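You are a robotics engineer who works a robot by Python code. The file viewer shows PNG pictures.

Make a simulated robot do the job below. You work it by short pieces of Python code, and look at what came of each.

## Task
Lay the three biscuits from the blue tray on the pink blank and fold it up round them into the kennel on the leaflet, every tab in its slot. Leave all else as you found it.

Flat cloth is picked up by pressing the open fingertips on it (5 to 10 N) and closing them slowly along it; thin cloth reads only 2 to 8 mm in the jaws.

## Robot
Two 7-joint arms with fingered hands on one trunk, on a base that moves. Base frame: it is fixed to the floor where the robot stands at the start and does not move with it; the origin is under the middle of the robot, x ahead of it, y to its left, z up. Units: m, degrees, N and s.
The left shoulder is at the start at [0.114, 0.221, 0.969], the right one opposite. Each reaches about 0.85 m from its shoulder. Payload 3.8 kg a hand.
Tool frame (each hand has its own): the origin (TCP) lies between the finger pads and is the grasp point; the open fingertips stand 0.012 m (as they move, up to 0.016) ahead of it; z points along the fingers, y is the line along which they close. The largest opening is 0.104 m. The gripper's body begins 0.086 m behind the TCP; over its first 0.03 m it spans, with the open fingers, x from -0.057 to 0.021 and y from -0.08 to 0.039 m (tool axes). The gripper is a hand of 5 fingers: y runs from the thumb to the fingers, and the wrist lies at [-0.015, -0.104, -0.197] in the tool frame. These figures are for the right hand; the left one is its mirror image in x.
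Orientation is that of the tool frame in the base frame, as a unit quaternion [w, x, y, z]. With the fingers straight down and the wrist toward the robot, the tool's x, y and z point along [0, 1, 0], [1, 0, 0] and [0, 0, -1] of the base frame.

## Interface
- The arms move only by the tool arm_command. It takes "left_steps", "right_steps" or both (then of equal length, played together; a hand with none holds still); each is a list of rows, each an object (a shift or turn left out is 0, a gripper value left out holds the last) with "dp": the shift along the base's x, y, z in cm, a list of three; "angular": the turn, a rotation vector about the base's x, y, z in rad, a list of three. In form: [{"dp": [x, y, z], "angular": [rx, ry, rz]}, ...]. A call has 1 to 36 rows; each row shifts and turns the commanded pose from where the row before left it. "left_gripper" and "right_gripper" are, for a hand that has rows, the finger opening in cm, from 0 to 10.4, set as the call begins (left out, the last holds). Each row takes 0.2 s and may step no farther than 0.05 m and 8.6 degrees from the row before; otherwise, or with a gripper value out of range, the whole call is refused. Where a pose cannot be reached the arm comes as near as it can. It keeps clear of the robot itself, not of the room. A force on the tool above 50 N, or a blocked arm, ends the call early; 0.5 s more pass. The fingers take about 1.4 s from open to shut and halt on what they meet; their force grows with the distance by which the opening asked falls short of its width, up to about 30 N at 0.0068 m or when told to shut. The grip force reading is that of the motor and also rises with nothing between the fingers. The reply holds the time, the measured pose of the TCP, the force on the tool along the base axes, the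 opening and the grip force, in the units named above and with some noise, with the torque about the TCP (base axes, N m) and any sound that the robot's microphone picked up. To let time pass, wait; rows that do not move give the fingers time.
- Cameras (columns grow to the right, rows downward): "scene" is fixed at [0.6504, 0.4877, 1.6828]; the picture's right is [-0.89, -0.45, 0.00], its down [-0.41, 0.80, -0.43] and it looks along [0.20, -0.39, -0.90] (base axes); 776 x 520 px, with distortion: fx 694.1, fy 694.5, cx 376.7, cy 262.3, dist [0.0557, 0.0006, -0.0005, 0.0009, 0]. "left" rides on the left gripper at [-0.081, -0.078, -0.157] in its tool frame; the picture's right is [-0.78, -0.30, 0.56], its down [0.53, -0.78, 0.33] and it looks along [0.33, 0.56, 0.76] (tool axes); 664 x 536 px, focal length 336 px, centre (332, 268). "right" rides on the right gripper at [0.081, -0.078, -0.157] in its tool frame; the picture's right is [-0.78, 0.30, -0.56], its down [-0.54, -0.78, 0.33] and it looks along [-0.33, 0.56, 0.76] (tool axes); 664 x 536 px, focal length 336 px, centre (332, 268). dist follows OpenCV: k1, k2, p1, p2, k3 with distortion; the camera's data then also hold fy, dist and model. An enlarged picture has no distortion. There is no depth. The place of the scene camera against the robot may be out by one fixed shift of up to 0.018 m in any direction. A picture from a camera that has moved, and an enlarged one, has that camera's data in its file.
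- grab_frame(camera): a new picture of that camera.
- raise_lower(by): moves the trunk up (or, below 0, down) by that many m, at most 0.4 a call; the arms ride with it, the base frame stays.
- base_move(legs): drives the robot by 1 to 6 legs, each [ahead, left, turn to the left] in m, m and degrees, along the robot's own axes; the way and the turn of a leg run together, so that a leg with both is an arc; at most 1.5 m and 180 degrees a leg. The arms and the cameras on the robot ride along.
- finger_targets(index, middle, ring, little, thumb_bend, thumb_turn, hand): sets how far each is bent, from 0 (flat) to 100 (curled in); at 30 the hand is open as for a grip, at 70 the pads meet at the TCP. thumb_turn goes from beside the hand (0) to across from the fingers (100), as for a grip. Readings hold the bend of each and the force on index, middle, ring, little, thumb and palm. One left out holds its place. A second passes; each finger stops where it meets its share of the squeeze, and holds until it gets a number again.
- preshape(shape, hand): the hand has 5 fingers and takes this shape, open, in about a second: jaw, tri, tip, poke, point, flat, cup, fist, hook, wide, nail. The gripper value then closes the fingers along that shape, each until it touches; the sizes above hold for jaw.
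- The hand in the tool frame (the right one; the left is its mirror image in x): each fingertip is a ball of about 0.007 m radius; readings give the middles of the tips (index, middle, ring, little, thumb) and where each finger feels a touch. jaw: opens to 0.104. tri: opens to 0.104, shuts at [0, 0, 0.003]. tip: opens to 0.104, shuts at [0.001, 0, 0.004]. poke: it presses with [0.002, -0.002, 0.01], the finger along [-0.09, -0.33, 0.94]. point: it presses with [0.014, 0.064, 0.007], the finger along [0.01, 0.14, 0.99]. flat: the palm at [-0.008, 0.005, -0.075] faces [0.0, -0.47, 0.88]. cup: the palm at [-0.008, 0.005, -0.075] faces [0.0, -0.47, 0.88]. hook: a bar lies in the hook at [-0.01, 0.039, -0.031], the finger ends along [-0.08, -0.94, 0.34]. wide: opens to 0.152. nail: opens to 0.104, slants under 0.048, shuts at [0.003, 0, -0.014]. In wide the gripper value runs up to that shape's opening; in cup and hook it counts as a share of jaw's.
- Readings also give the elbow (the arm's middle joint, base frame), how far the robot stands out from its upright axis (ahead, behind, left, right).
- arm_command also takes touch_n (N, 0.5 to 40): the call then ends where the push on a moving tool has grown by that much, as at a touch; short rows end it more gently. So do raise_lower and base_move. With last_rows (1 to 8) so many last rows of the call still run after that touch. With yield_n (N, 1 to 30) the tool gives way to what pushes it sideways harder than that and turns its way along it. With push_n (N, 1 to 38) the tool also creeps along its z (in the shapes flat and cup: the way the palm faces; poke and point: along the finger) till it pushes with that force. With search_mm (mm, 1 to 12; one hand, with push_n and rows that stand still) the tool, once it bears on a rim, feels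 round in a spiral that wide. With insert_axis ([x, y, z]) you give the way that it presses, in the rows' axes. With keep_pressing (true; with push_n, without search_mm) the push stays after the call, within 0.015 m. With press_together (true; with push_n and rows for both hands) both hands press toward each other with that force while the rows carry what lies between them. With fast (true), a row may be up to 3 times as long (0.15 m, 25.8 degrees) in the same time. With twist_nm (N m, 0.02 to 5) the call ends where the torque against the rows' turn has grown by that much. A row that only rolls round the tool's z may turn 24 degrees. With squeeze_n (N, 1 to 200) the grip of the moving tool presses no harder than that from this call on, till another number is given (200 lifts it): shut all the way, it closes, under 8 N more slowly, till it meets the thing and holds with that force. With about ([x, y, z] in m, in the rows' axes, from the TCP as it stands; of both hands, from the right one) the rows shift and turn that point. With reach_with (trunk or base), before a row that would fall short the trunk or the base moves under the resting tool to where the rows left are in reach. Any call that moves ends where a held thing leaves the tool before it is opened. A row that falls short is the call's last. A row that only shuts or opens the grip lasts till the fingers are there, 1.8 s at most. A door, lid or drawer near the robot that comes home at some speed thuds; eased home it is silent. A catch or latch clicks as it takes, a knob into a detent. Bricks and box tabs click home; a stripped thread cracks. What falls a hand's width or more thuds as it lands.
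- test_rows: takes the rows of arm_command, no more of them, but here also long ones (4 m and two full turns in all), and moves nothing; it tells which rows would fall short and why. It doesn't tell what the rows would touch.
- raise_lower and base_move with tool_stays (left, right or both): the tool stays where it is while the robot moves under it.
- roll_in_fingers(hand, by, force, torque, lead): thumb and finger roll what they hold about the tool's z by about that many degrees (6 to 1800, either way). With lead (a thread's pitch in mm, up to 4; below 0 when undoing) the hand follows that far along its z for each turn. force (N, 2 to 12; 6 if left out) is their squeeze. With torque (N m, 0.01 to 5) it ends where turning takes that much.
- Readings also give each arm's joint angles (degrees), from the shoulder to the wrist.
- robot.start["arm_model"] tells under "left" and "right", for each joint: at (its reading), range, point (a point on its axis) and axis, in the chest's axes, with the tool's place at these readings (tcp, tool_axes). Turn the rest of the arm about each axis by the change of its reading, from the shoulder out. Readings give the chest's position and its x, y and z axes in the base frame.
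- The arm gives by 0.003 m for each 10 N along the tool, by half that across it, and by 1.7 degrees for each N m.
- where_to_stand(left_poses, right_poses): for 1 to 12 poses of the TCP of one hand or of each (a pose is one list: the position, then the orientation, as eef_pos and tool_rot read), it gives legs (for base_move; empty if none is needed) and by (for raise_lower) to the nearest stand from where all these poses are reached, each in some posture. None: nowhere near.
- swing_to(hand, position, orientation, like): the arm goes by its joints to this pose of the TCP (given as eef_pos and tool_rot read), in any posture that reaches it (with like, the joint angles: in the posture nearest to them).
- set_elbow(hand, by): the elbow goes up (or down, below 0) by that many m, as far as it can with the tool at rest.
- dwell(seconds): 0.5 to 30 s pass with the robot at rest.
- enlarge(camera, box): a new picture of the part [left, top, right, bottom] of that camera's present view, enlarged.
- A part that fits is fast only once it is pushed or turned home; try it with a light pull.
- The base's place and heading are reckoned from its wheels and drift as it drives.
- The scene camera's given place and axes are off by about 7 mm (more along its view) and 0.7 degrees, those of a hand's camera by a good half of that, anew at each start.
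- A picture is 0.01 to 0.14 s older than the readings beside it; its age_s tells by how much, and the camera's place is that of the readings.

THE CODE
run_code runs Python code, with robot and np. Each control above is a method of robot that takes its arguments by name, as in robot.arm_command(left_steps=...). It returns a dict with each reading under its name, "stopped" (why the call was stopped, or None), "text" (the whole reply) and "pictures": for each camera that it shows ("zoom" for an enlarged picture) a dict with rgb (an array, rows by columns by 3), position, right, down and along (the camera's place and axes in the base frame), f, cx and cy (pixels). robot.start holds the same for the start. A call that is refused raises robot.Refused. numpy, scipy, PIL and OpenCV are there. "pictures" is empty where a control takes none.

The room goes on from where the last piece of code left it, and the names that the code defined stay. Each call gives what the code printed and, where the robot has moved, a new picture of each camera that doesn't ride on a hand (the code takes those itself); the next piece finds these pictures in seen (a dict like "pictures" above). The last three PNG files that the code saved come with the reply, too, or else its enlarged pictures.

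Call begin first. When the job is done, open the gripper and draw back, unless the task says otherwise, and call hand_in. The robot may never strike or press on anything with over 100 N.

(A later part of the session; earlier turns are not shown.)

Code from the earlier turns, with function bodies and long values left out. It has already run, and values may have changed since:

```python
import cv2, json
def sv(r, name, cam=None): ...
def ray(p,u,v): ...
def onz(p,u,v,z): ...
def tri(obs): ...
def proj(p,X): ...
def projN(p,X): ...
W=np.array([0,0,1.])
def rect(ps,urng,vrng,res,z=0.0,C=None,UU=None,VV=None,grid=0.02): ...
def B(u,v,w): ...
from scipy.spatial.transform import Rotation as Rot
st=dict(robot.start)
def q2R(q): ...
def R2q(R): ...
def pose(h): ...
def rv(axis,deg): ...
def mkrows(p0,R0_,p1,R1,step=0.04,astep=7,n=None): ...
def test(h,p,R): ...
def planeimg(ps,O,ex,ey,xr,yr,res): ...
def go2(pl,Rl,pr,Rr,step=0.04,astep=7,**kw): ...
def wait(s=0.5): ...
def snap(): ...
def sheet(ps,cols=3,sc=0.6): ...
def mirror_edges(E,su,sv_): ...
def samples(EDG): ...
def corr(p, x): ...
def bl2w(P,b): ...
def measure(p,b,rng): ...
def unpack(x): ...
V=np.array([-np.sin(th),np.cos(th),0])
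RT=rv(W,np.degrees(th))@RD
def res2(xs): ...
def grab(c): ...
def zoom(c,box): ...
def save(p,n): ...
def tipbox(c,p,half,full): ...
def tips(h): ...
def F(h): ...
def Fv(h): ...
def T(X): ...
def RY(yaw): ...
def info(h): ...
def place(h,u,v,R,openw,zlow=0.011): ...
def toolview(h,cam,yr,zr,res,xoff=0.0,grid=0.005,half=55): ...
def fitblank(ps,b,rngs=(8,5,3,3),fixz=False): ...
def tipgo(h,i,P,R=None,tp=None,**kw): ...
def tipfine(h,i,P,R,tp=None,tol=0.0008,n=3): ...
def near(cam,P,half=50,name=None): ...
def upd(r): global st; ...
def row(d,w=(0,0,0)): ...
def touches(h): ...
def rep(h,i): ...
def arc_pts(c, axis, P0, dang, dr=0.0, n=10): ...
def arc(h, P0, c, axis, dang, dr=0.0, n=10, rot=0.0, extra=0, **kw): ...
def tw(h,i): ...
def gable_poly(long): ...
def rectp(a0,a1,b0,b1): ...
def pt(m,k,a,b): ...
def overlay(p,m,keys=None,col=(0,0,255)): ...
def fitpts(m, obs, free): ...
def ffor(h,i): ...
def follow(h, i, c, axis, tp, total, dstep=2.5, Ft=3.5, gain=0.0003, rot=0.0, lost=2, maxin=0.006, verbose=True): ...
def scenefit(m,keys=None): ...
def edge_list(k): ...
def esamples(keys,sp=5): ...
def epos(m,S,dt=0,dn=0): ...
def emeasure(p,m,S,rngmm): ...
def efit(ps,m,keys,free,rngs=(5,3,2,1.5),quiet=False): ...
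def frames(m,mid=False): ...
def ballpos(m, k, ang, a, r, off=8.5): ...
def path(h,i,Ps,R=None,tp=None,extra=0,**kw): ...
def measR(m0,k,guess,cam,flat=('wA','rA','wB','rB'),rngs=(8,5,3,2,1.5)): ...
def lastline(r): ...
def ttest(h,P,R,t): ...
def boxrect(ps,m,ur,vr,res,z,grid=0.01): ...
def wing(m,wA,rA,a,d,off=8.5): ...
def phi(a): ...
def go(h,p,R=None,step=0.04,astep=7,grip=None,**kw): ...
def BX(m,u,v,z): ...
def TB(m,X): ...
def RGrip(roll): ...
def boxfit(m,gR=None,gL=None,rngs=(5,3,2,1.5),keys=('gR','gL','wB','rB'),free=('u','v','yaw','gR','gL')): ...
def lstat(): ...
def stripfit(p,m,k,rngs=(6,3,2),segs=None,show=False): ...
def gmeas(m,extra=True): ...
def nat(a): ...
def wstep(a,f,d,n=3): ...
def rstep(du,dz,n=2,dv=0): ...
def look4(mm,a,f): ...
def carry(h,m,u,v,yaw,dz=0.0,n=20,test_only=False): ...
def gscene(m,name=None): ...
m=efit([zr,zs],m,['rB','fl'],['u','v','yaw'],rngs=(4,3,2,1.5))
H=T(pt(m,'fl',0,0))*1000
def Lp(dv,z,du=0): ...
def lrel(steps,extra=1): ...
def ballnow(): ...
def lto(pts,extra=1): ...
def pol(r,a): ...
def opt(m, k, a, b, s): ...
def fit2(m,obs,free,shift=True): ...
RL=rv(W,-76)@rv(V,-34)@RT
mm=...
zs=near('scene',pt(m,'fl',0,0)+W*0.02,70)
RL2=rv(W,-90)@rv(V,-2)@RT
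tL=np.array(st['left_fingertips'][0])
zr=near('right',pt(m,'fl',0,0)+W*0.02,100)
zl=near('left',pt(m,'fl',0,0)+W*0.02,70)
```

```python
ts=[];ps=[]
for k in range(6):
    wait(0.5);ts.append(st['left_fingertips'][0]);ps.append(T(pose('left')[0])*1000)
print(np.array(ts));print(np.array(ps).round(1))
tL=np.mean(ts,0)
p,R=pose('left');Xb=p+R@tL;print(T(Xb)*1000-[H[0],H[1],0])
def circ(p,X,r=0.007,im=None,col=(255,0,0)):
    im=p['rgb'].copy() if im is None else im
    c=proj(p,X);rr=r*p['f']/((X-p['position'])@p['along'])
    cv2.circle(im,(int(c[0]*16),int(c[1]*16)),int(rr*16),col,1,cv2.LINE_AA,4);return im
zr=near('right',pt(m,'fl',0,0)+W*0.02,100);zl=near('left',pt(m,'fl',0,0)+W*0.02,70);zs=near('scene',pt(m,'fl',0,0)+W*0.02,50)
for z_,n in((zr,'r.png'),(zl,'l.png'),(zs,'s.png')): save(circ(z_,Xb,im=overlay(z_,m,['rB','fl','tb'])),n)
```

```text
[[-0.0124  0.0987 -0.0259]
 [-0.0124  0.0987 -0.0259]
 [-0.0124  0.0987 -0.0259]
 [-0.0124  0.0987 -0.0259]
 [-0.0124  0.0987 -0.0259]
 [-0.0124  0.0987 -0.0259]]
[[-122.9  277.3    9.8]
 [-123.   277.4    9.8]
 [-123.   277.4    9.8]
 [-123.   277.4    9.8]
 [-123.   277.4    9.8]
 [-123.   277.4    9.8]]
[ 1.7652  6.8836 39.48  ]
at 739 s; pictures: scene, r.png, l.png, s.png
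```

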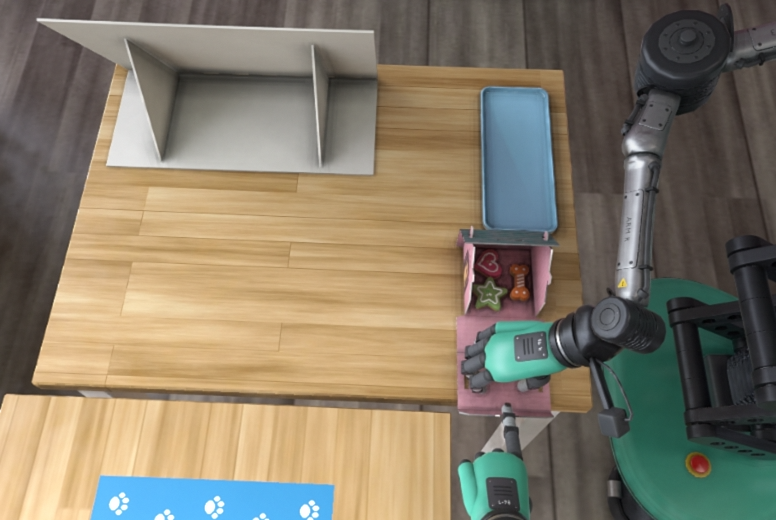

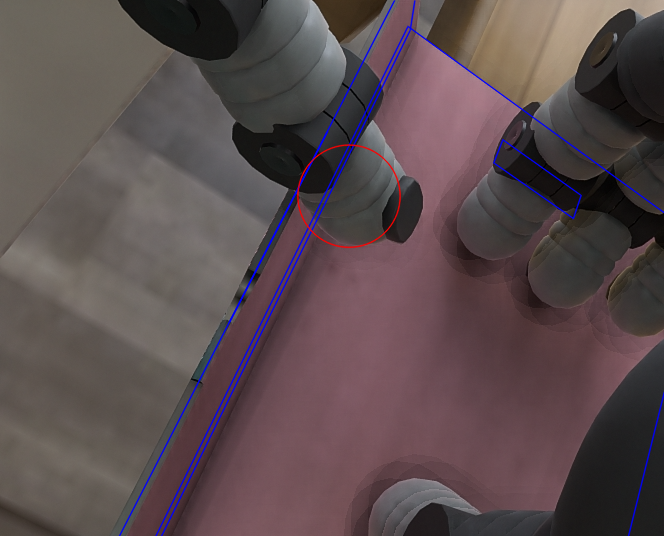

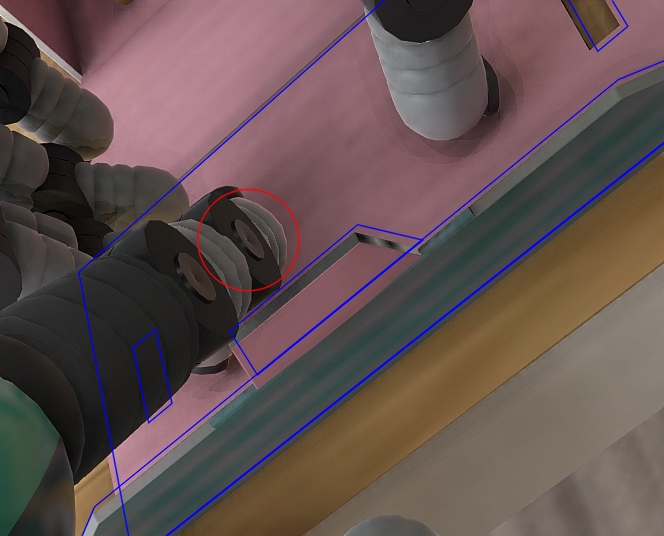

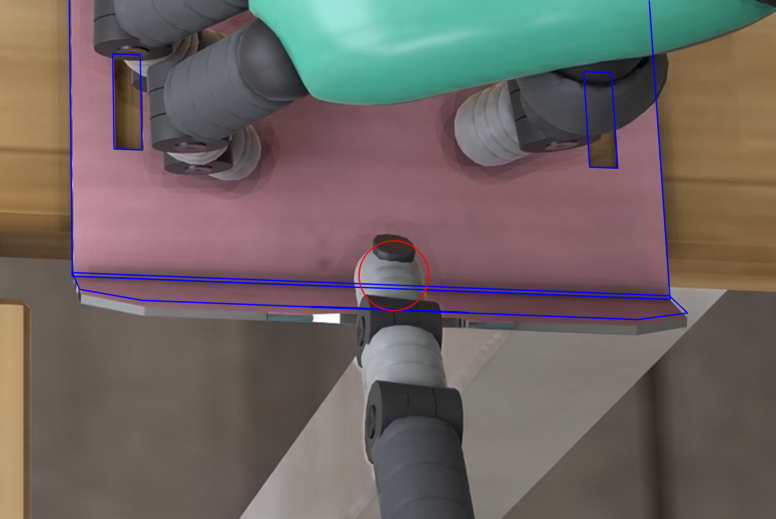

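```python
tL=np.array([-0.0126,0.0975,-0.0255])
cur=np.array([6.0,40.2])
def lgo(pts,extra=1):
    global cur
    s=[]
    for q in pts: q=np.array(q,float);s.append(tuple(q-cur));cur=q
    print('cmd',cur.round(1),end=' ');return lrel(s,extra)
lgo([(10,42),(15,43),(21,42)])
for k in range(6):
    lgo([cur+(-0.7,-1.3)])
    if ffor('left',0)>0.3: break
zr=near('right',pt(m,'fl',0,0)+W*0.02,100);zl=near('left',pt(m,'fl',0,0)+W*0.02,70)
save(zr,'r.png');save(zl,'l.png')
```

```text
cmd [21. 42.] ball dv 22.5 z 40.8 du 0.5 f 0.1 touch None R [1.0, 3.5, 0.0, 0.0, 9.5, 0.0] bend 0.0
cmd [20.3 40.7] ball dv 20.7 z 40.6 du 2.3 f 0.1 touch None R [0.9, 3.5, 0.0, 0.0, 9.6, 0.0] bend 0.0
cmd [19.6 39.4] ball dv 21.6 z 37.2 du 2.6 f 0.0 touch None R [1.0, 3.5, 0.0, 0.0, 9.5, 0.0] bend 0.0
cmd [18.9 38.1] ball dv 19.4 z 36.5 du 1.7 f 0.1 touch None R [1.0, 3.5, 0.0, 0.1, 9.7, 0.0] bend 0.0
cmd [18.2 36.8] ball dv 18.3 z 36.1 du 2.5 f 0.4 touch [ 2.8 13.8 32.5] R [1.0, 3.5, 0.1, 0.0, 9.6, 0.1] bend 0.0
at 743 s; pictures: scene, r.png, l.png
```

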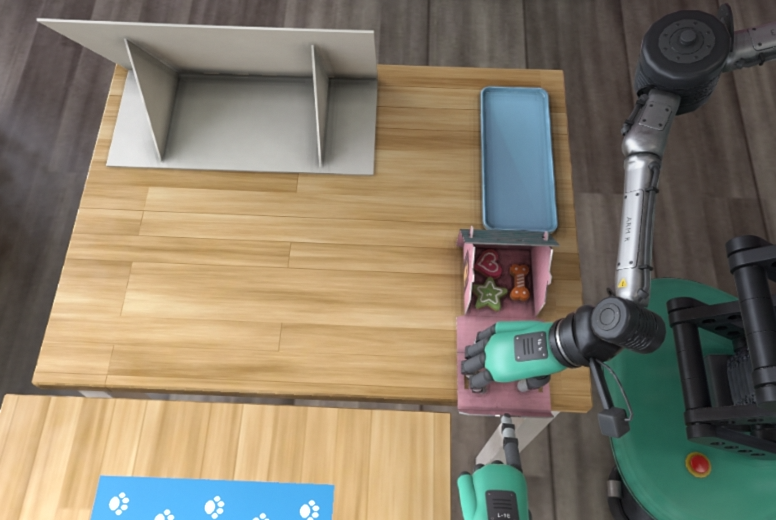

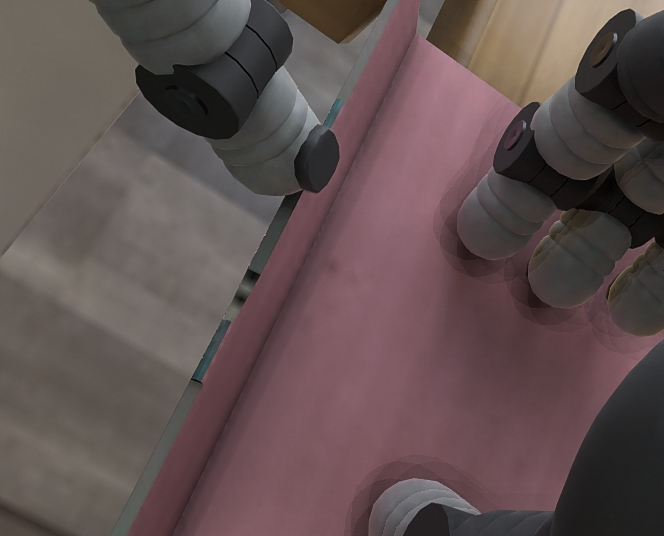

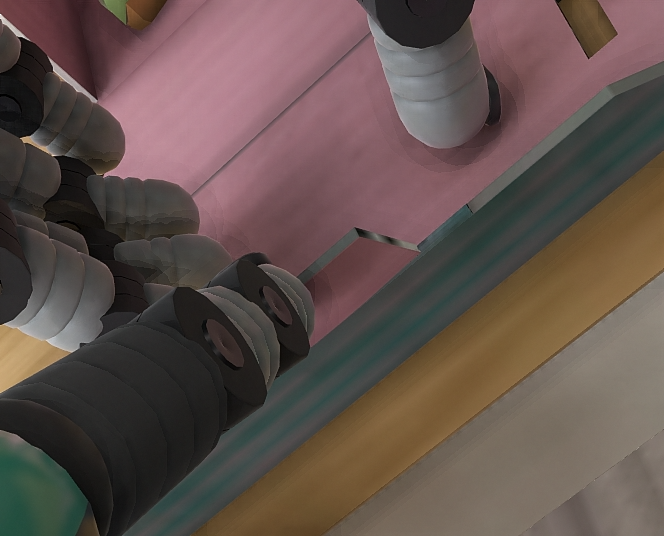

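```python
lgo([(15.5,36.8),(12.5,36.9)])
lgo([(9.5,36.9),(6.5,36.7)])
lgo([(4,36.2),(1.8,35.3)])
zr=near('right',pt(m,'fl',0,0)+W*0.02,100);zl=near('left',pt(m,'fl',0,0)+W*0.02,70)
save(zr,'r.png');save(zl,'l.png')
```

```text
cmd [12.5 36.9] ball dv 14.0 z 34.8 du 3.9 f 0.3 touch None R [0.7, 3.4, 0.0, 0.0, 9.5, 0.1] bend 0.0
cmd [ 6.5 36.7] ball dv 9.3 z 34.2 du 3.3 f 0.1 touch None R [0.9, 3.3, 0.0, 0.0, 9.7, 0.0] bend 0.0
cmd [ 1.8 35.3] ball dv 5.1 z 33.3 du 2.3 f 0.1 touch None R [0.9, 3.4, 0.1, 0.0, 9.6, 0.0] bend 0.0
at 745 s; pictures: scene, r.png, l.png
```

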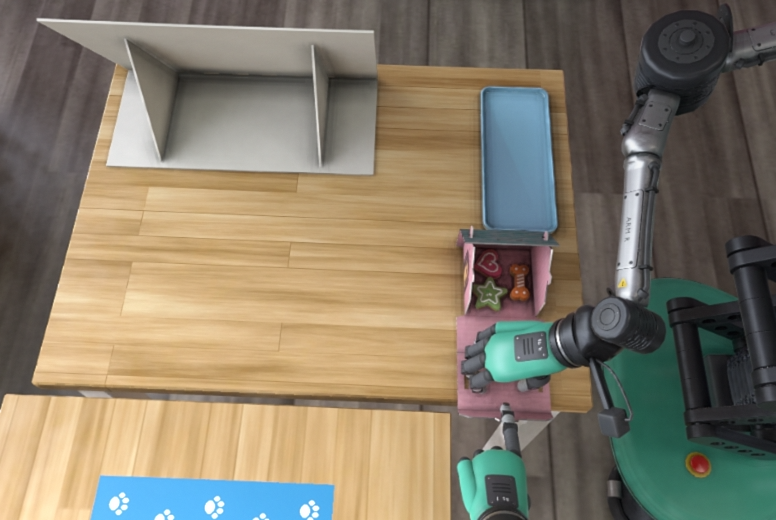

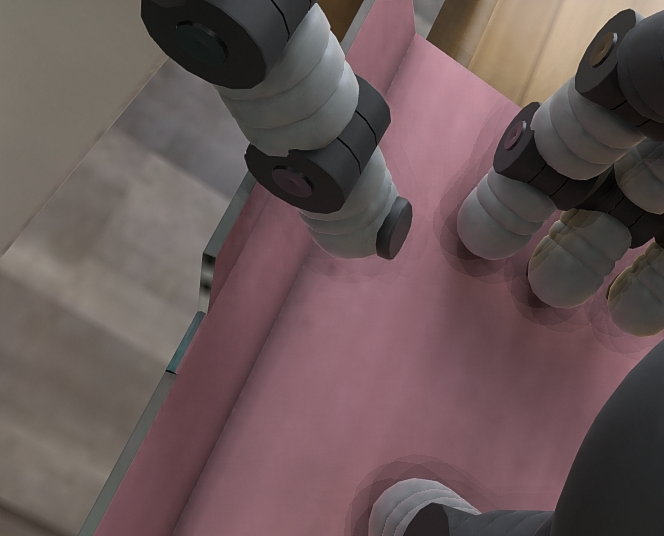

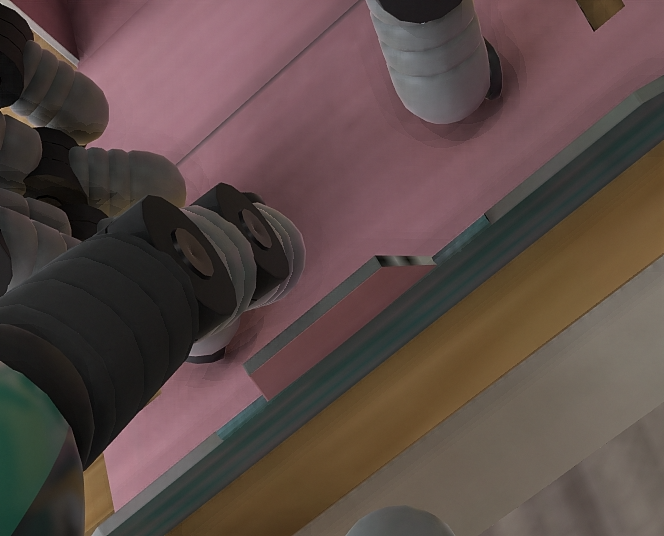

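```python
mm=fit2(dict(m,fl=56,tb=12),[(zr,'tb',12,11,-1,203,252),(zr,'tb',12,11,1,216,258),(zr,'fl',25,24.5,1,176,375),(zl,'tb',12,11,-1,381,266),(zl,'tb',-12,11,-1,250,375),(zl,'tb',16,0,-1,436,264),(zl,'tb',-16,0,-1,269,401)],['fl','tb'])
import math
def sim(path_,phi0=60,th0=12,mu=0.1,capf=65,capt=110,Mf=55,Mt=17,el=25,rb=7.5,ax=34,err=(0,0),log=False):
    r_=math.radians;phi=r_(phi0);th=r_(th0);p0=phi;t0=th;kf=Mf/r_(el);kt=Mt/r_(el);K=8.0;br=0.0
    axv=(math.cos(r_(ax)),math.sin(r_(ax)));out=[];thmax=0;prev=None
    P=np.array(path_,float)+err;L=np.r_[0,np.cumsum(np.linalg.norm(np.diff(P,axis=0),axis=1))];ss=np.arange(0,L[-1],0.004)
    bx=np.interp(ss,L,P[:,0]);bz=np.interp(ss,L,P[:,1])
    for n in range(len(ss)):
        hx,hz=24.5*math.cos(phi),0.9+24.5*math.sin(phi);ex,ez=math.cos(phi+th),math.sin(phi+th)
        s=min(10.5,max(0,(bx[n]-hx)*ex+(bz[n]-hz)*ez));cx,cz=hx+s*ex,hz+s*ez
        t=max(0,(cx-bx[n])*axv[0]+(cz-bz[n])*axv[1]);qx,qz=bx[n]+t*axv[0],bz[n]+t*axv[1]
        if t>0:
            best=None
            for s_ in(0,10.5):
                cx_,cz_=hx+s_*ex,hz+s_*ez;t=max(0,(cx_-bx[n])*axv[0]+(cz_-bz[n])*axv[1]);q=(bx[n]+t*axv[0],bz[n]+t*axv[1]);d=math.hypot(cx_-q[0],cz_-q[1])
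                if best is None or d<best[0]: best=(d,s_,cx_,cz_,q)
            if best[0]<math.hypot(cx-bx[n],cz-bz[n]): _,s,cx,cz,(qx,qz)=best
            else: qx,qz=bx[n],bz[n]
        d=math.hypot(cx-qx,cz-qz);N=max(0,K*(rb-d));nx,nz=(cx-qx)/d,(cz-qz)/d
        if prev is not None and N>0:
            dph,dth=phi-prev[0],th-prev[1]
            vx=-(cz-0.9)*dph-(cz-hz)*dth-(bx[n]-bx[n-1]);vz=cx*dph+(cx-hx)*dth-(bz[n]-bz[n-1])
            br=max(-mu*N,min(mu*N,br-K*(-nz*vx+nx*vz)))
        else: br=0
        prev=(phi,th);fx,fz=N*nx-nz*br,N*nz+nx*br
        Mphi=cx*fz-(cz-0.9)*fx-kf*(phi-p0);Mth=(cx-hx)*fz-(cz-hz)*fx-kt*(th-t0)
        phi+=Mphi/14000;th+=Mth/2200
        if phi-p0>r_(el): p0=min(r_(capf),phi-r_(el))
        if p0-phi>r_(el): p0=phi+r_(el)
        if th-t0>r_(el): t0=min(r_(capt),th-r_(el))
        if t0-th>r_(el): t0=th+r_(el)
        thmax=max(thmax,th)
        if log and n%500==0: print('b %.1f %.1f phi %.0f th %.0f s %.1f N %.1f'%(bx[n],bz[n],math.degrees(phi),math.degrees(th),s,N))
    return round(math.degrees(thmax)),round(math.degrees(phi)),round(math.degrees(th))
sim([(28,27),(20,31),(10,33),(2,33),(-3,32),(-3,29),(0,26)],log=True)
```

```text
{'fl': 57.8, 'tb': 4.6} shift [ 0.3 -0.5  0.1 -0.1] res mm [-0.2  0.  -0.1 -0.1  0.3  0.1 -0.  -0.1 -0.3 -0.   0.5 -0.1 -0.1  0.2  0.  -0.1  0.  -0. ]
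b 28.0 27.0 phi 60 th 12 s 9.5 N 0.0
b 26.2 27.9 phi 60 th 12 s 9.8 N 0.0
b 24.4 28.8 phi 60 th 12 s 10.1 N 0.0
b 22.6 29.7 phi 60 th 12 s 10.4 N 0.0
b 20.8 30.6 phi 62 th 15 s 9.9 N 0.2
b 19.0 31.2 phi 65 th 17 s 9.2 N 0.4
b 17.0 31.6 phi 68 th 19 s 8.3 N 0.6
b 15.0 32.0 phi 71 th 22 s 7.6 N 0.9
b 13.1 32.4 phi 74 th 23 s 7.0 N 1.1
b 11.1 32.8 phi 77 th 25 s 6.6 N 1.3
b 9.1 33.0 phi 81 th 27 s 6.0 N 1.7
b 7.1 33.0 phi 84 th 28 s 5.4 N 2.1
b 5.1 33.0 phi 88 th 28 s 5.0 N 2.1
b 3.1 33.0 phi 92 th 27 s 4.7 N 2.2
b 1.2 32.8 phi 96 th 28 s 4.3 N 2.6
b -0.8 32.4 phi 100 th 28 s 3.8 N 2.9
b -2.8 32.0 phi 103 th 29 s 3.5 N 3.3
b -3.0 30.2 phi 107 th 24 s 1.8 N 4.0
b -2.5 28.5 phi 109 th 16 s 0.5 N 4.1
b -1.0 27.0 phi 108 th 12 s 0.0 N 3.9
at 745 s; pictures: none, as the robot has not moved
```

```python
p,R=pose('left')
Xs=[]
for a,b in(((291,181),(256,228)),((196,45),(195,252))):
    X=tri([(zr,*a),(zl,*b)])
    X=X[0] if isinstance(X,tuple) else X
    Xs.append(X);print((T(X)*1000-[H[0],H[1],0]).round(1),(R.T@(X-p)).round(4))
d=R.T@(Xs[0]-Xs[1]);print(d,np.degrees(np.arctan2(d[2],d[1])))
for pit in(80,70,60,45,30,15):
    print(pit,[ttest('left',Lp(0,42),rv(W,yw)@rv(V,-pit)@RT,tL)[:70] for yw in(-90,-76)])
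```

```text
[-4.  16.  45.1] [-0.0184  0.0855 -0.0371]
[-4.7 36.1 60.8] [-0.0192  0.0661 -0.0536]
[0.0008 0.0195 0.0165] 40.32209362863653
80 ['left hand would fall short: row 7, 8, 9, 10 (row 7: the arm is stretch', 'left hand would fall short: row 9, 10 (row 9: the arm is stretched; sh']
70 ['left hand would fall short: row 7, 8, 9 (row 7: the arm is stretched; ', 'left hand would fall short: row 9 (row 9: the arm is stretched; short ']
60 ['left hand would fall short: row 7, 8 (row 7: the arm is stretched; sho', 'every row is in reach']
45 ['every row is in reach', 'every row is in reach']
30 ['every row is in reach', 'every row is in reach']
15 ['every row is in reach', 'every row is in reach']
at 745 s; pictures: scene
```

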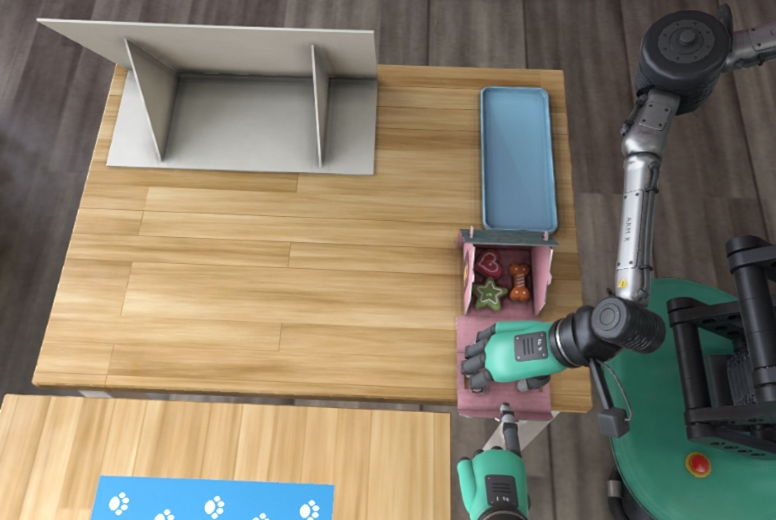

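```python
import time
t0=time.time()
paths={'a':[(27,31),(20,34),(12,37),(5,38),(0,36.5),(-1,33),(1,30),(4,27.5)],
'b':[(27,33),(20,35.5),(12,38),(5,38),(1,36),(0,33),(2,30),(4,27.5)],
'c':[(27,31),(20,33.5),(12,36),(5,37),(-2,37),(-4,35),(-2,32),(2,28.5)],
'd':[(27,33),(20,34),(12,35.5),(5,36),(1,35),(0,33),(1,30),(2,28)]}
for k,P in paths.items():
    for mu in(0.5,1.0):
        print(k,mu,[sim(P,58,5,mu,ax=-13,rb=7.2,err=e) for e in((0,0),(0,1.5),(0,-1.5),(1.5,0),(-1.5,0))])
print(time.time()-t0)
sim(paths['d'],58,5,1.0,ax=-13,rb=7.2,log=True)
```

```text
a 0.5 [(101, 71, 101), (103, 68, 103), (96, 74, 95), (104, 67, 104), (97, 74, 93)]
a 1.0 [(100, 71, 97), (102, 68, 100), (96, 75, 93), (103, 68, 103), (96, 75, 95)]
b 0.5 [(101, 70, 97), (105, 66, 102), (97, 74, 94), (105, 66, 104), (97, 75, 95)]
b 1.0 [(101, 71, 98), (105, 67, 105), (96, 74, 95), (107, 66, 107), (96, 75, 94)]
c 0.5 [(94, 77, 93), (97, 73, 97), (89, 80, 88), (96, 74, 96), (93, 79, 90)]
c 1.0 [(93, 77, 91), (96, 74, 93), (88, 81, 88), (95, 75, 95), (91, 80, 89)]
d 0.5 [(86, 82, 84), (90, 79, 88), (29, 101, 5), (90, 78, 89), (82, 87, 80)]
d 1.0 [(85, 83, 85), (96, 75, 94), (67, 101, 42), (91, 78, 89), (81, 87, 80)]
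6.784826755523682
b 27.0 33.0 phi 58 th 5 s 10.5 N 0.0
b 25.0 33.3 phi 58 th 5 s 10.5 N 0.0
b 23.0 33.6 phi 58 th 12 s 10.5 N 2.3
b 21.1 33.8 phi 62 th 13 s 10.5 N 1.0
b 19.1 34.2 phi 65 th 16 s 10.5 N 1.0
b 17.1 34.5 phi 67 th 19 s 10.5 N 1.1
b 15.2 34.9 phi 70 th 22 s 10.5 N 1.2
b 13.2 35.3 phi 73 th 24 s 10.3 N 1.3
b 11.2 35.6 phi 76 th 25 s 9.8 N 1.4
b 9.2 35.7 phi 79 th 27 s 9.3 N 1.6
b 7.2 35.8 phi 82 th 27 s 8.9 N 1.7
b 5.2 36.0 phi 86 th 25 s 8.7 N 1.5
b 3.3 35.6 phi 89 th 28 s 7.9 N 2.0
b 1.3 35.1 phi 91 th 31 s 7.1 N 2.4
b 0.3 33.5 phi 90 th 53 s 4.6 N 4.1
b 0.4 31.7 phi 88 th 79 s 2.0 N 9.8
b 1.1 29.8 phi 86 th 81 s 0.0 N 24.3
at 745 s; pictures: none, as the robot has not moved
```

```python
m.update(fl=57.8,tb=4.6)
lrel([(2,4),(3,4),(6,4),(10,2),(12,0),(12,0)])
RL3=rv(W,-78)@rv(V,-53)@RT
print([ttest('left',Lp(*q),RL3,tL) for q in((50,45),(27,33),(0,33),(3,27))])
tipgo('left',0,Lp(50,45),RL3,tp=tL,step=0.02)
path('left',0,[Lp(44,41),Lp(38,37),Lp(33,34),Lp(30,33)],RL3,tp=tL,extra=2)
p,R=pose('left');Xb=p+R@tL;print(T(Xb)*1000-[H[0],H[1],0],st['left_fingertips'][0])
zr=near('right',pt(m,'fl',0,0)+W*0.025+V*0.015,90);zs=near('scene',pt(m,'fl',0,0)+W*0.025+V*0.015,40);zl=near('left',pt(m,'fl',0,0)+W*0.025+V*0.015,60)
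for z_,n in((zr,'r.png'),(zl,'l.png'),(zs,'s.png')): save(circ(z_,Xb,0.0065,im=overlay(z_,m,['rB','fl','tb'])),n)
```

```text
ball dv 49.8 z 46.2 du 4.0 f 0.0 touch None R [0.9, 3.3, 0.0, 0.0, 9.7, 0.0] bend 0.0
['every row is in reach', 'every row is in reach', 'every row is in reach', 'every row is in reach']
[-0.9336 28.3139 34.4012] [-0.0121, 0.096, -0.0249]
at 751 s; pictures: scene, r.png, l.png, s.png
```

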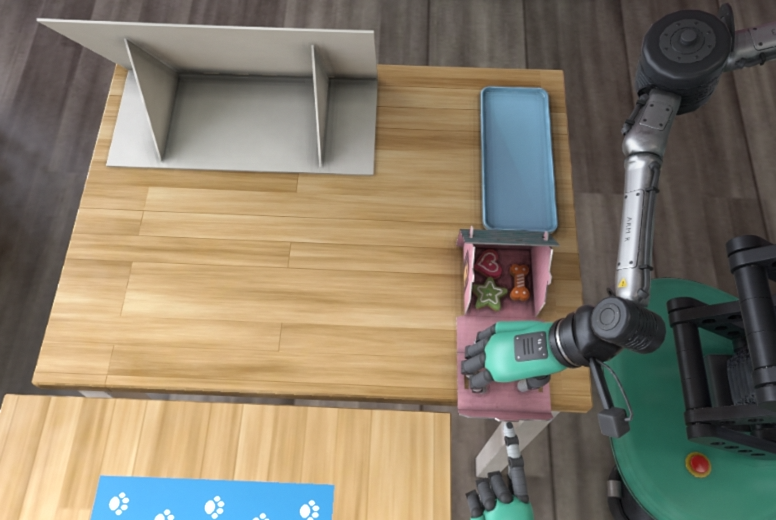

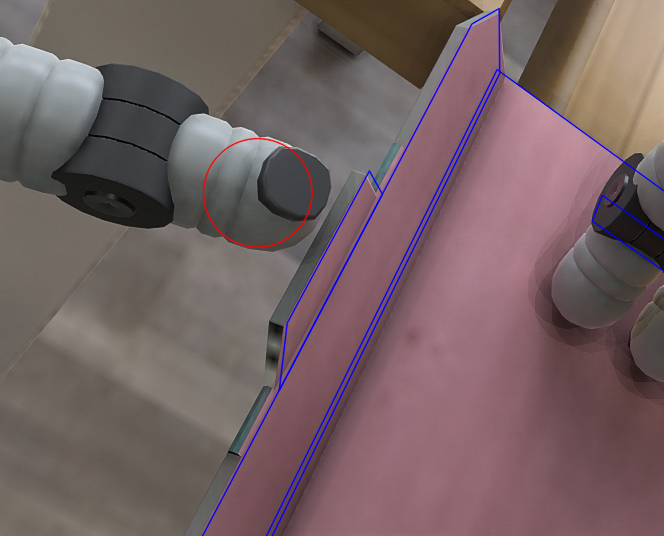

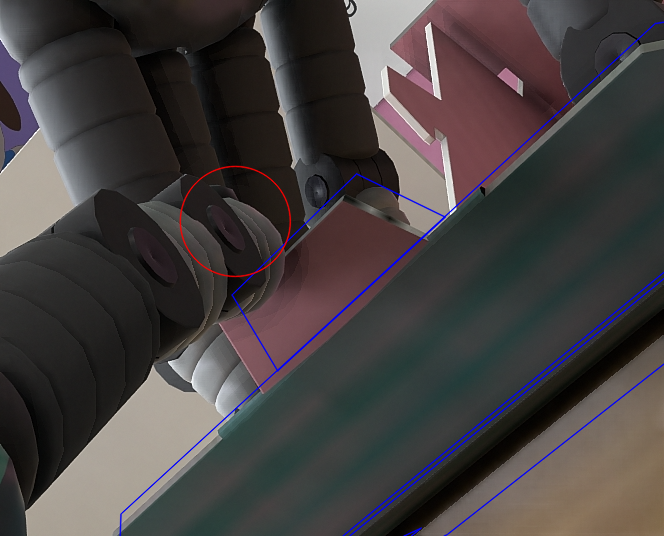

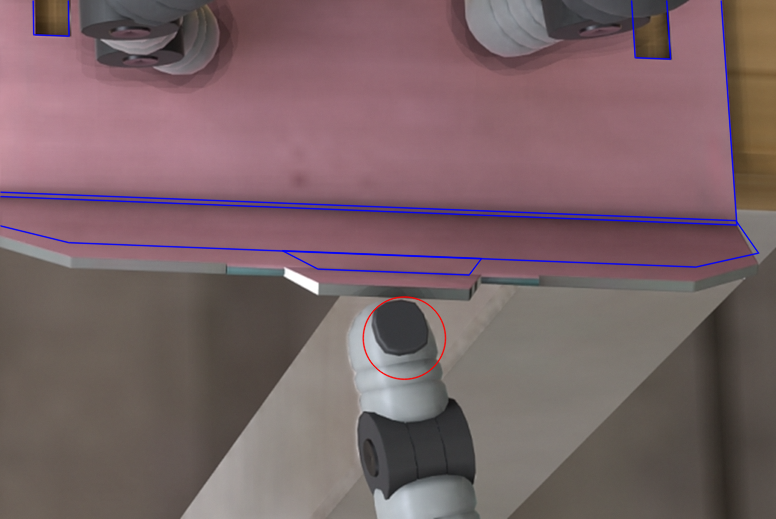

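```python
cur=np.array([28.5,33.5])
Pc=pt(m,'fl',0,0)+W*0.028+V*0.005
S=[]
for q in ((26.5,33.8),(24.5,34.3),(22,35),(19,35.8),(15.5,36.8),(12,37.6)):
    lgo([(cur+np.array(q))/2,q]);S.append(near('right',Pc,70))
sheet(S,3,0.6).save('r.png')
save(near('left',Pc,55),'l.png')
```

```text
cmd [26.5 33.8] ball dv 27.2 z 31.2 du 0.3 f 0.0 touch None R [0.9, 3.4, 0.0, 0.1, 9.6, 0.0] bend 0.0
cmd [24.5 34.3] ball dv 25.2 z 33.0 du -0.7 f 0.1 touch None R [1.1, 3.5, 0.0, 0.0, 9.7, 0.0] bend 0.0
cmd [22. 35.] ball dv 22.9 z 32.3 du -2.0 f 0.3 touch [-1.8 17.  32.4] R [1.1, 3.4, 0.1, 0.0, 9.6, 0.1] bend 1.0
cmd [19.  35.8] ball dv 19.9 z 33.7 du 1.0 f 0.1 touch None R [1.0, 3.4, 0.1, 0.0, 9.8, 0.0] bend 1.0
cmd [15.5 36.8] ball dv 14.6 z 32.8 du -1.2 f 0.5 touch [-0.3  8.3 31.6] R [1.0, 3.4, 0.0, 0.0, 9.8, 0.0] bend 0.0
cmd [12.  37.6] ball dv 12.4 z 42.5 du -2.1 f 0.0 touch None R [0.9, 3.4, 0.1, 0.0, 9.6, 0.0] bend 0.0
at 756 s; pictures: scene, r.png, l.png
```

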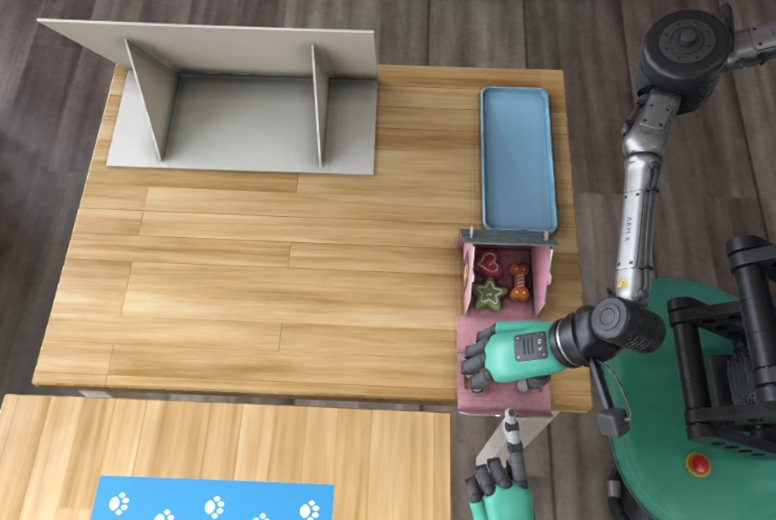

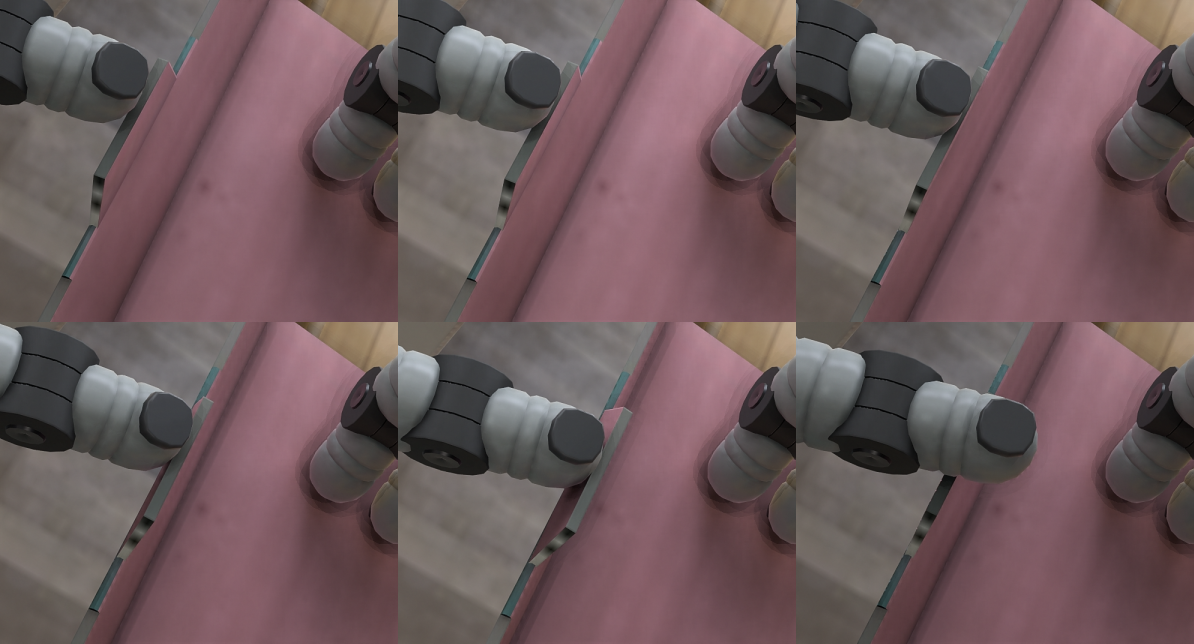

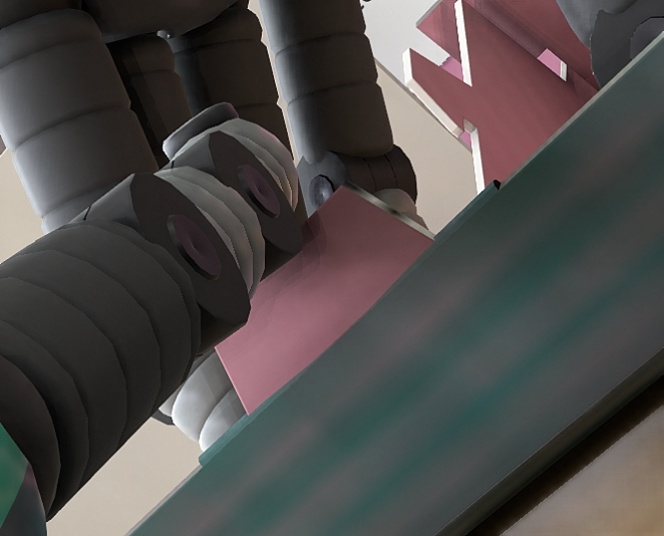

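```python
print(st['left_fingertips'][0],st['left_bend'],st['left_finger forces'],st['left_shape'])
p,R=pose('left');print(T(p+R@tL)*1000-[H[0],H[1],0],Rot.from_matrix(R@RL3.T).as_rotvec(degrees=True).round(2))
r=wait(2);print(r['text'])
```

```text
[-0.0133, 0.1008, -0.0317] [0.0, 100.0, 99.0, 99.0, 99.0, 87.0] [0.0, 0.0, 0.0, 0.0, 0.1, 0.1] fingers
[-0.8109  9.6989 36.1375] [0.4  0.04 0.  ]
time: 758.1
left_eef_pos: [0.5758, 0.2685, 0.6831]
left_tool_rot: [0.42, 0.848, 0.289, 0.145]
left_force: [-1.3, -0.7, 0.0]
left_mean force: [-0.55, 0.52, 1.5]
left_ft_torque: [-0.02, 0.01, 0.0]
left_grip_width: 0.0539
left_grasp_force: 0.0
left_shape: fingers
left_bend: [0.0, 100.0, 99.0, 99.0, 99.0, 87.0]
left_finger forces: [0.0, 0.1, 0.0, 0.0, 0.0, 0.0]
left_fingertips: [[-0.0119, 0.0998, -0.0289], [0.008, -0.0075, -0.058], [0.0243, -0.0102, -0.0618], [0.0377, -0.0107, -0.0656], [-0.0182, 0.0309, -0.0271]]
left_joint angles: [43.4, 31.4, -24.7, 38.3, 132.6, -89.5, -114.1]
left_elbow: [0.2332, 0.2615, 0.8708]
right_eef_pos: [0.6094, 0.1931, 0.754]
right_tool_rot: [-0.001, 0.531, 0.847, 0.0]
right_force: [-0.1, 0.0, 13.5]
right_mean force: [0.65, 0.34, 14.12]
right_still pressing with: 14
right_ft_torque: [-0.05, 0.16, -0.02]
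right_grip_width: 0.0422
right_grasp_force: 0.5
right_shape: jaw
right_bend: [54.0, 54.0, 53.0, 52.0, 55.0, 100.0]
right_finger forces: [0.8, 3.4, 0.1, 0.1, 9.6, 0.1]
right_fingertips: [[0.0065, 0.0281, 0.0039], [-0.0109, 0.0283, 0.0046], [-0.027, 0.0299, 0.0008], [-0.0419, 0.0332, -0.0113], [-0.0001, -0.0273, 0.002]]
right_touch: [[0.0101, 0.0306, 0.0115], [-0.0081, 0.0258, 0.0122], -, -, [0.0038, -0.031, 0.0113]]
right_joint angles: [89.6, 0.0, -97.1, 79.7, 40.8, -77.4, 88.7]
right_elbow: [0.5902, -0.1838, 1.009]
trunk travel left (down, up): [-0.164, 0.293]
robot x, y, heading: [0.1872, -0.1635, 25.4]
stands out: [0.6, 0.379, 0.488, 0.3]
chest position: [0.2161, -0.1491, 1.0873]
chest axes: [[0.8804, 0.4202, -0.22], [-0.4307, 0.9025, 0.0002], [0.1986, 0.0945, 0.9755]]
at 758 s; pictures: scene
```

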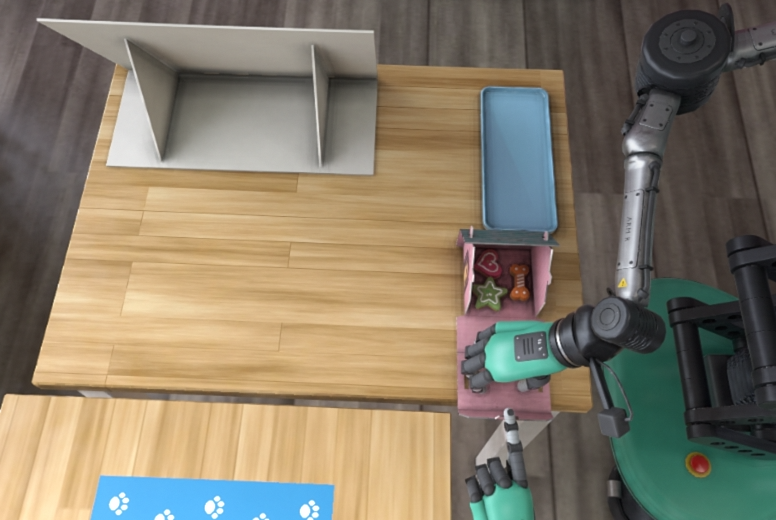

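```python
lgo([(16,41),(22,42),(28,41),(31,37),(31,33.5)])
upd(robot.finger_targets(index=2,hand='left'));wait(4);print(st['left_fingertips'][0],st['left_bend'][0]);lrel([(0,0)])
S=[near('right',Pc,70)]
for q in ((26,33.5),(22,33.5),(18,33.7),(14,33.9),(10,34)):
    lgo([(cur+np.array(q))/2,q]);S.append(near('right',Pc,70))
sheet(S,3,0.6).save('r.png')
save(near('left',Pc,55),'l.png')
```

```text
cmd [31.  33.5] ball dv 31.1 z 29.6 du 2.1 f 0.0 touch None R [0.9, 3.5, 0.1, 0.0, 9.7, 0.0] bend 0.0
[-0.0107, 0.0956, -0.0224] 0.0
ball dv 29.8 z 28.4 du 2.0 f 0.1 touch None R [1.0, 3.5, 0.0, 0.0, 9.7, 0.0] bend 0.0
cmd [26.  33.5] ball dv 24.9 z 30.9 du 0.9 f 0.1 touch None R [0.9, 3.5, 0.0, 0.1, 9.7, 0.0] bend 0.0
cmd [22.  33.5] ball dv 19.1 z 30.0 du -0.0 f 0.0 touch None R [1.0, 3.5, 0.1, 0.0, 9.5, 0.0] bend 0.0
cmd [18.  33.7] ball dv 18.6 z 34.2 du -0.9 f 0.1 touch None R [1.0, 3.4, 0.0, 0.0, 9.5, 0.0] bend 0.0
cmd [14.  33.9] ball dv 15.1 z 32.5 du -1.2 f 0.4 touch [-0.4  8.5 30.9] R [1.0, 3.4, 0.1, 0.0, 9.5, 0.1] bend 0.0
cmd [10. 34.] ball dv 11.8 z 24.9 du 1.9 f 3.9 touch [ 0.6 13.3 20.5] R [0.9, 3.3, 0.1, 0.0, 9.8, 0.0] bend 6.0
at 771 s; pictures: scene, r.png, l.png
```

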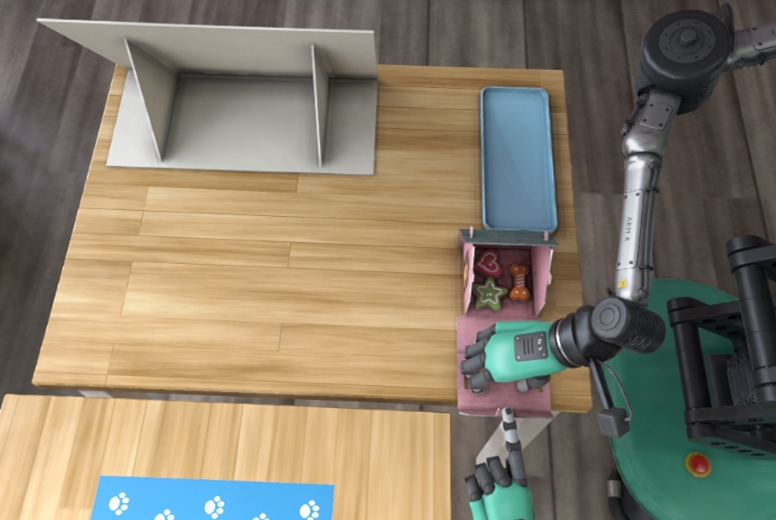

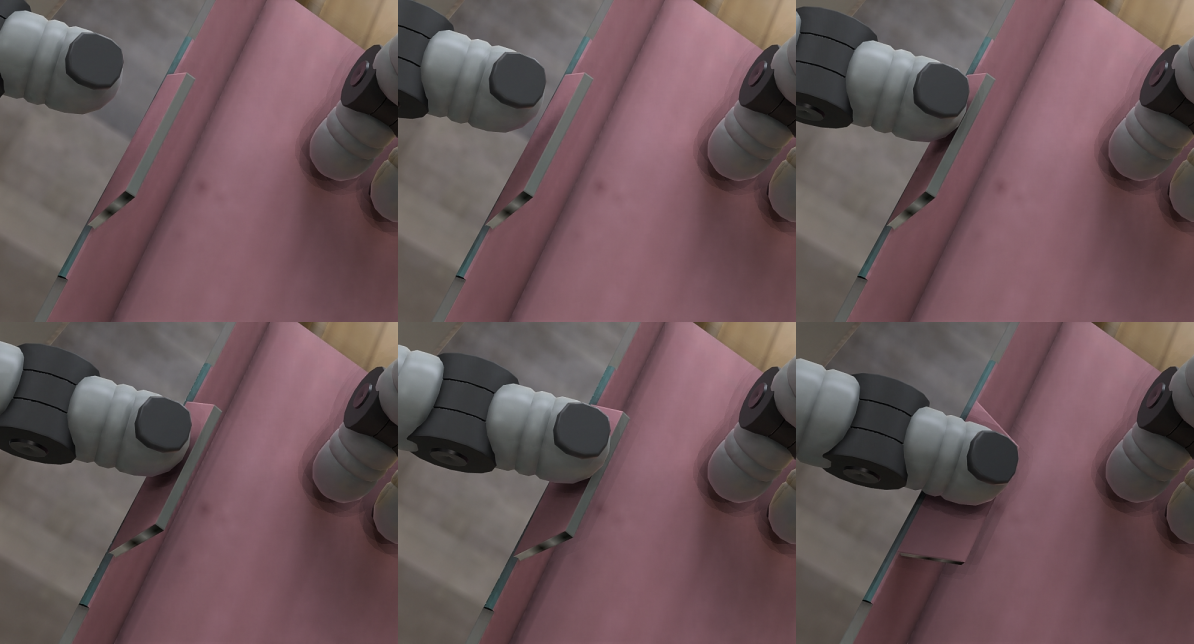

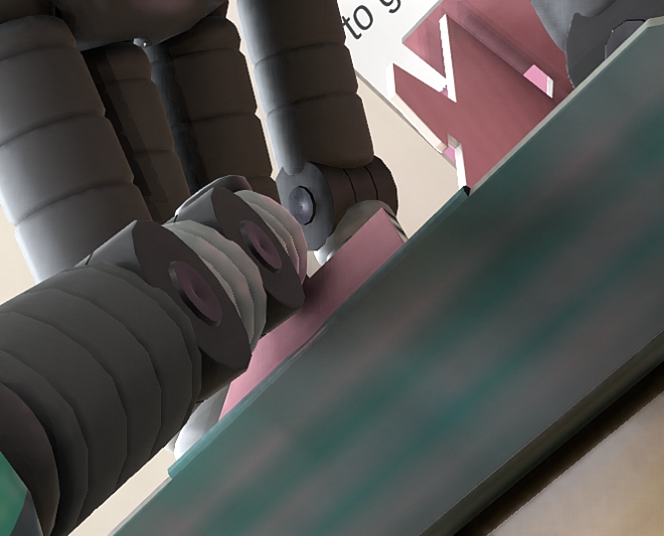

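```python
wait(1);lrel([(0,0)])
zr=near('right',Pc,70);zs=near('scene',Pc,35)
save(zr,'r.png');save(zs,'s.png')
mm=fit2(dict(m,fl=56,tb=110),[(S[-1],'tb',12,11,-1,278,400),(S[-1],'tb',16,0,-1,177,385),(S[-1],'tb',-16,0,-1,300,135),(S[-1],'tb',-12,11,-1,368,200)],['fl','tb'])
```

```text
ball dv 9.3 z 31.4 du -0.0 f 0.8 touch [ 0.6  6.5 24.5] R [0.9, 3.2, 0.1, 0.0, 9.6, 0.0] bend 0.0
{'fl': 59.3, 'tb': 117.0} shift [-0.3 -0.6] res mm [ 0.4  0.1 -1.  -0.3  0.  -0.8  0.5  1.  -0.  -0.1]
at 773 s; pictures: scene, r.png, s.png
```

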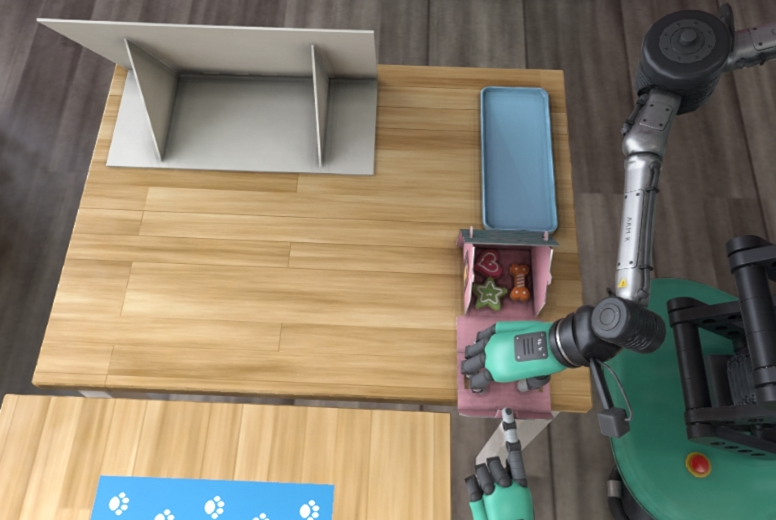

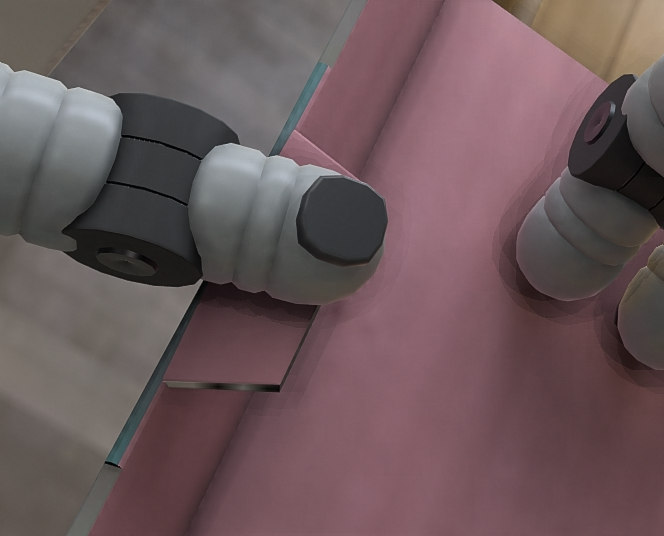

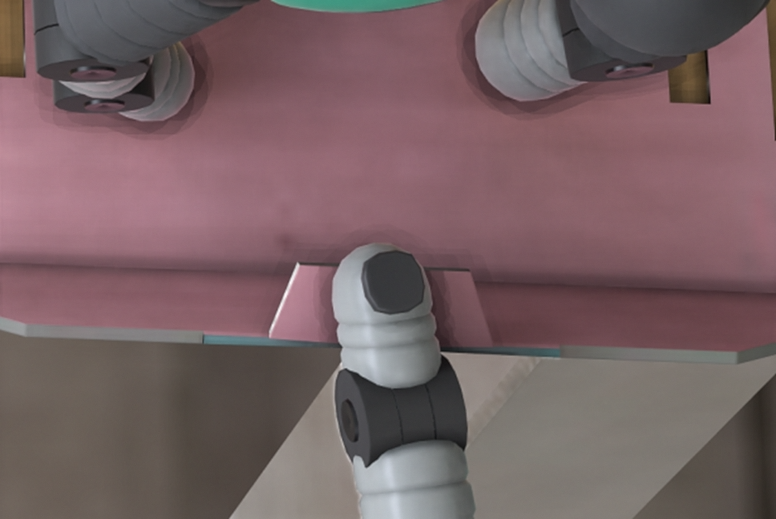

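```python
mm=fit2(dict(m,fl=56,tb=110),[(zr,'tb',12,11,-1,278,385),(zr,'tb',16,0,-1,164,381),(zr,'tb',-16,0,-1,295,130),(zr,'fl',25,24.5,-1,105,462)],['fl','tb'])
lgo([(10.5,38),(11,43),(13,49),(22,52),(34,52)]);wait(1)
zr=near('right',Pc,70);zs=near('scene',Pc,35);zl=near('left',Pc,60)
save(zr,'r.png');save(zs,'s.png');save(zl,'l.png')
```

```text
{'fl': 59.3, 'tb': 94.4} shift [ 0.1 -0.7] res mm [ 0.5  0.1 -0.5  0.  -0.2 -0.4  0.1  0.3  0.  -0.1]
cmd [34. 52.] ball dv 32.0 z 45.5 du 1.2 f 0.0 touch None R [1.0, 3.4, 0.0, 0.0, 9.4, 0.0] bend 2.0
at 775 s; pictures: scene, r.png, s.png, l.png
```

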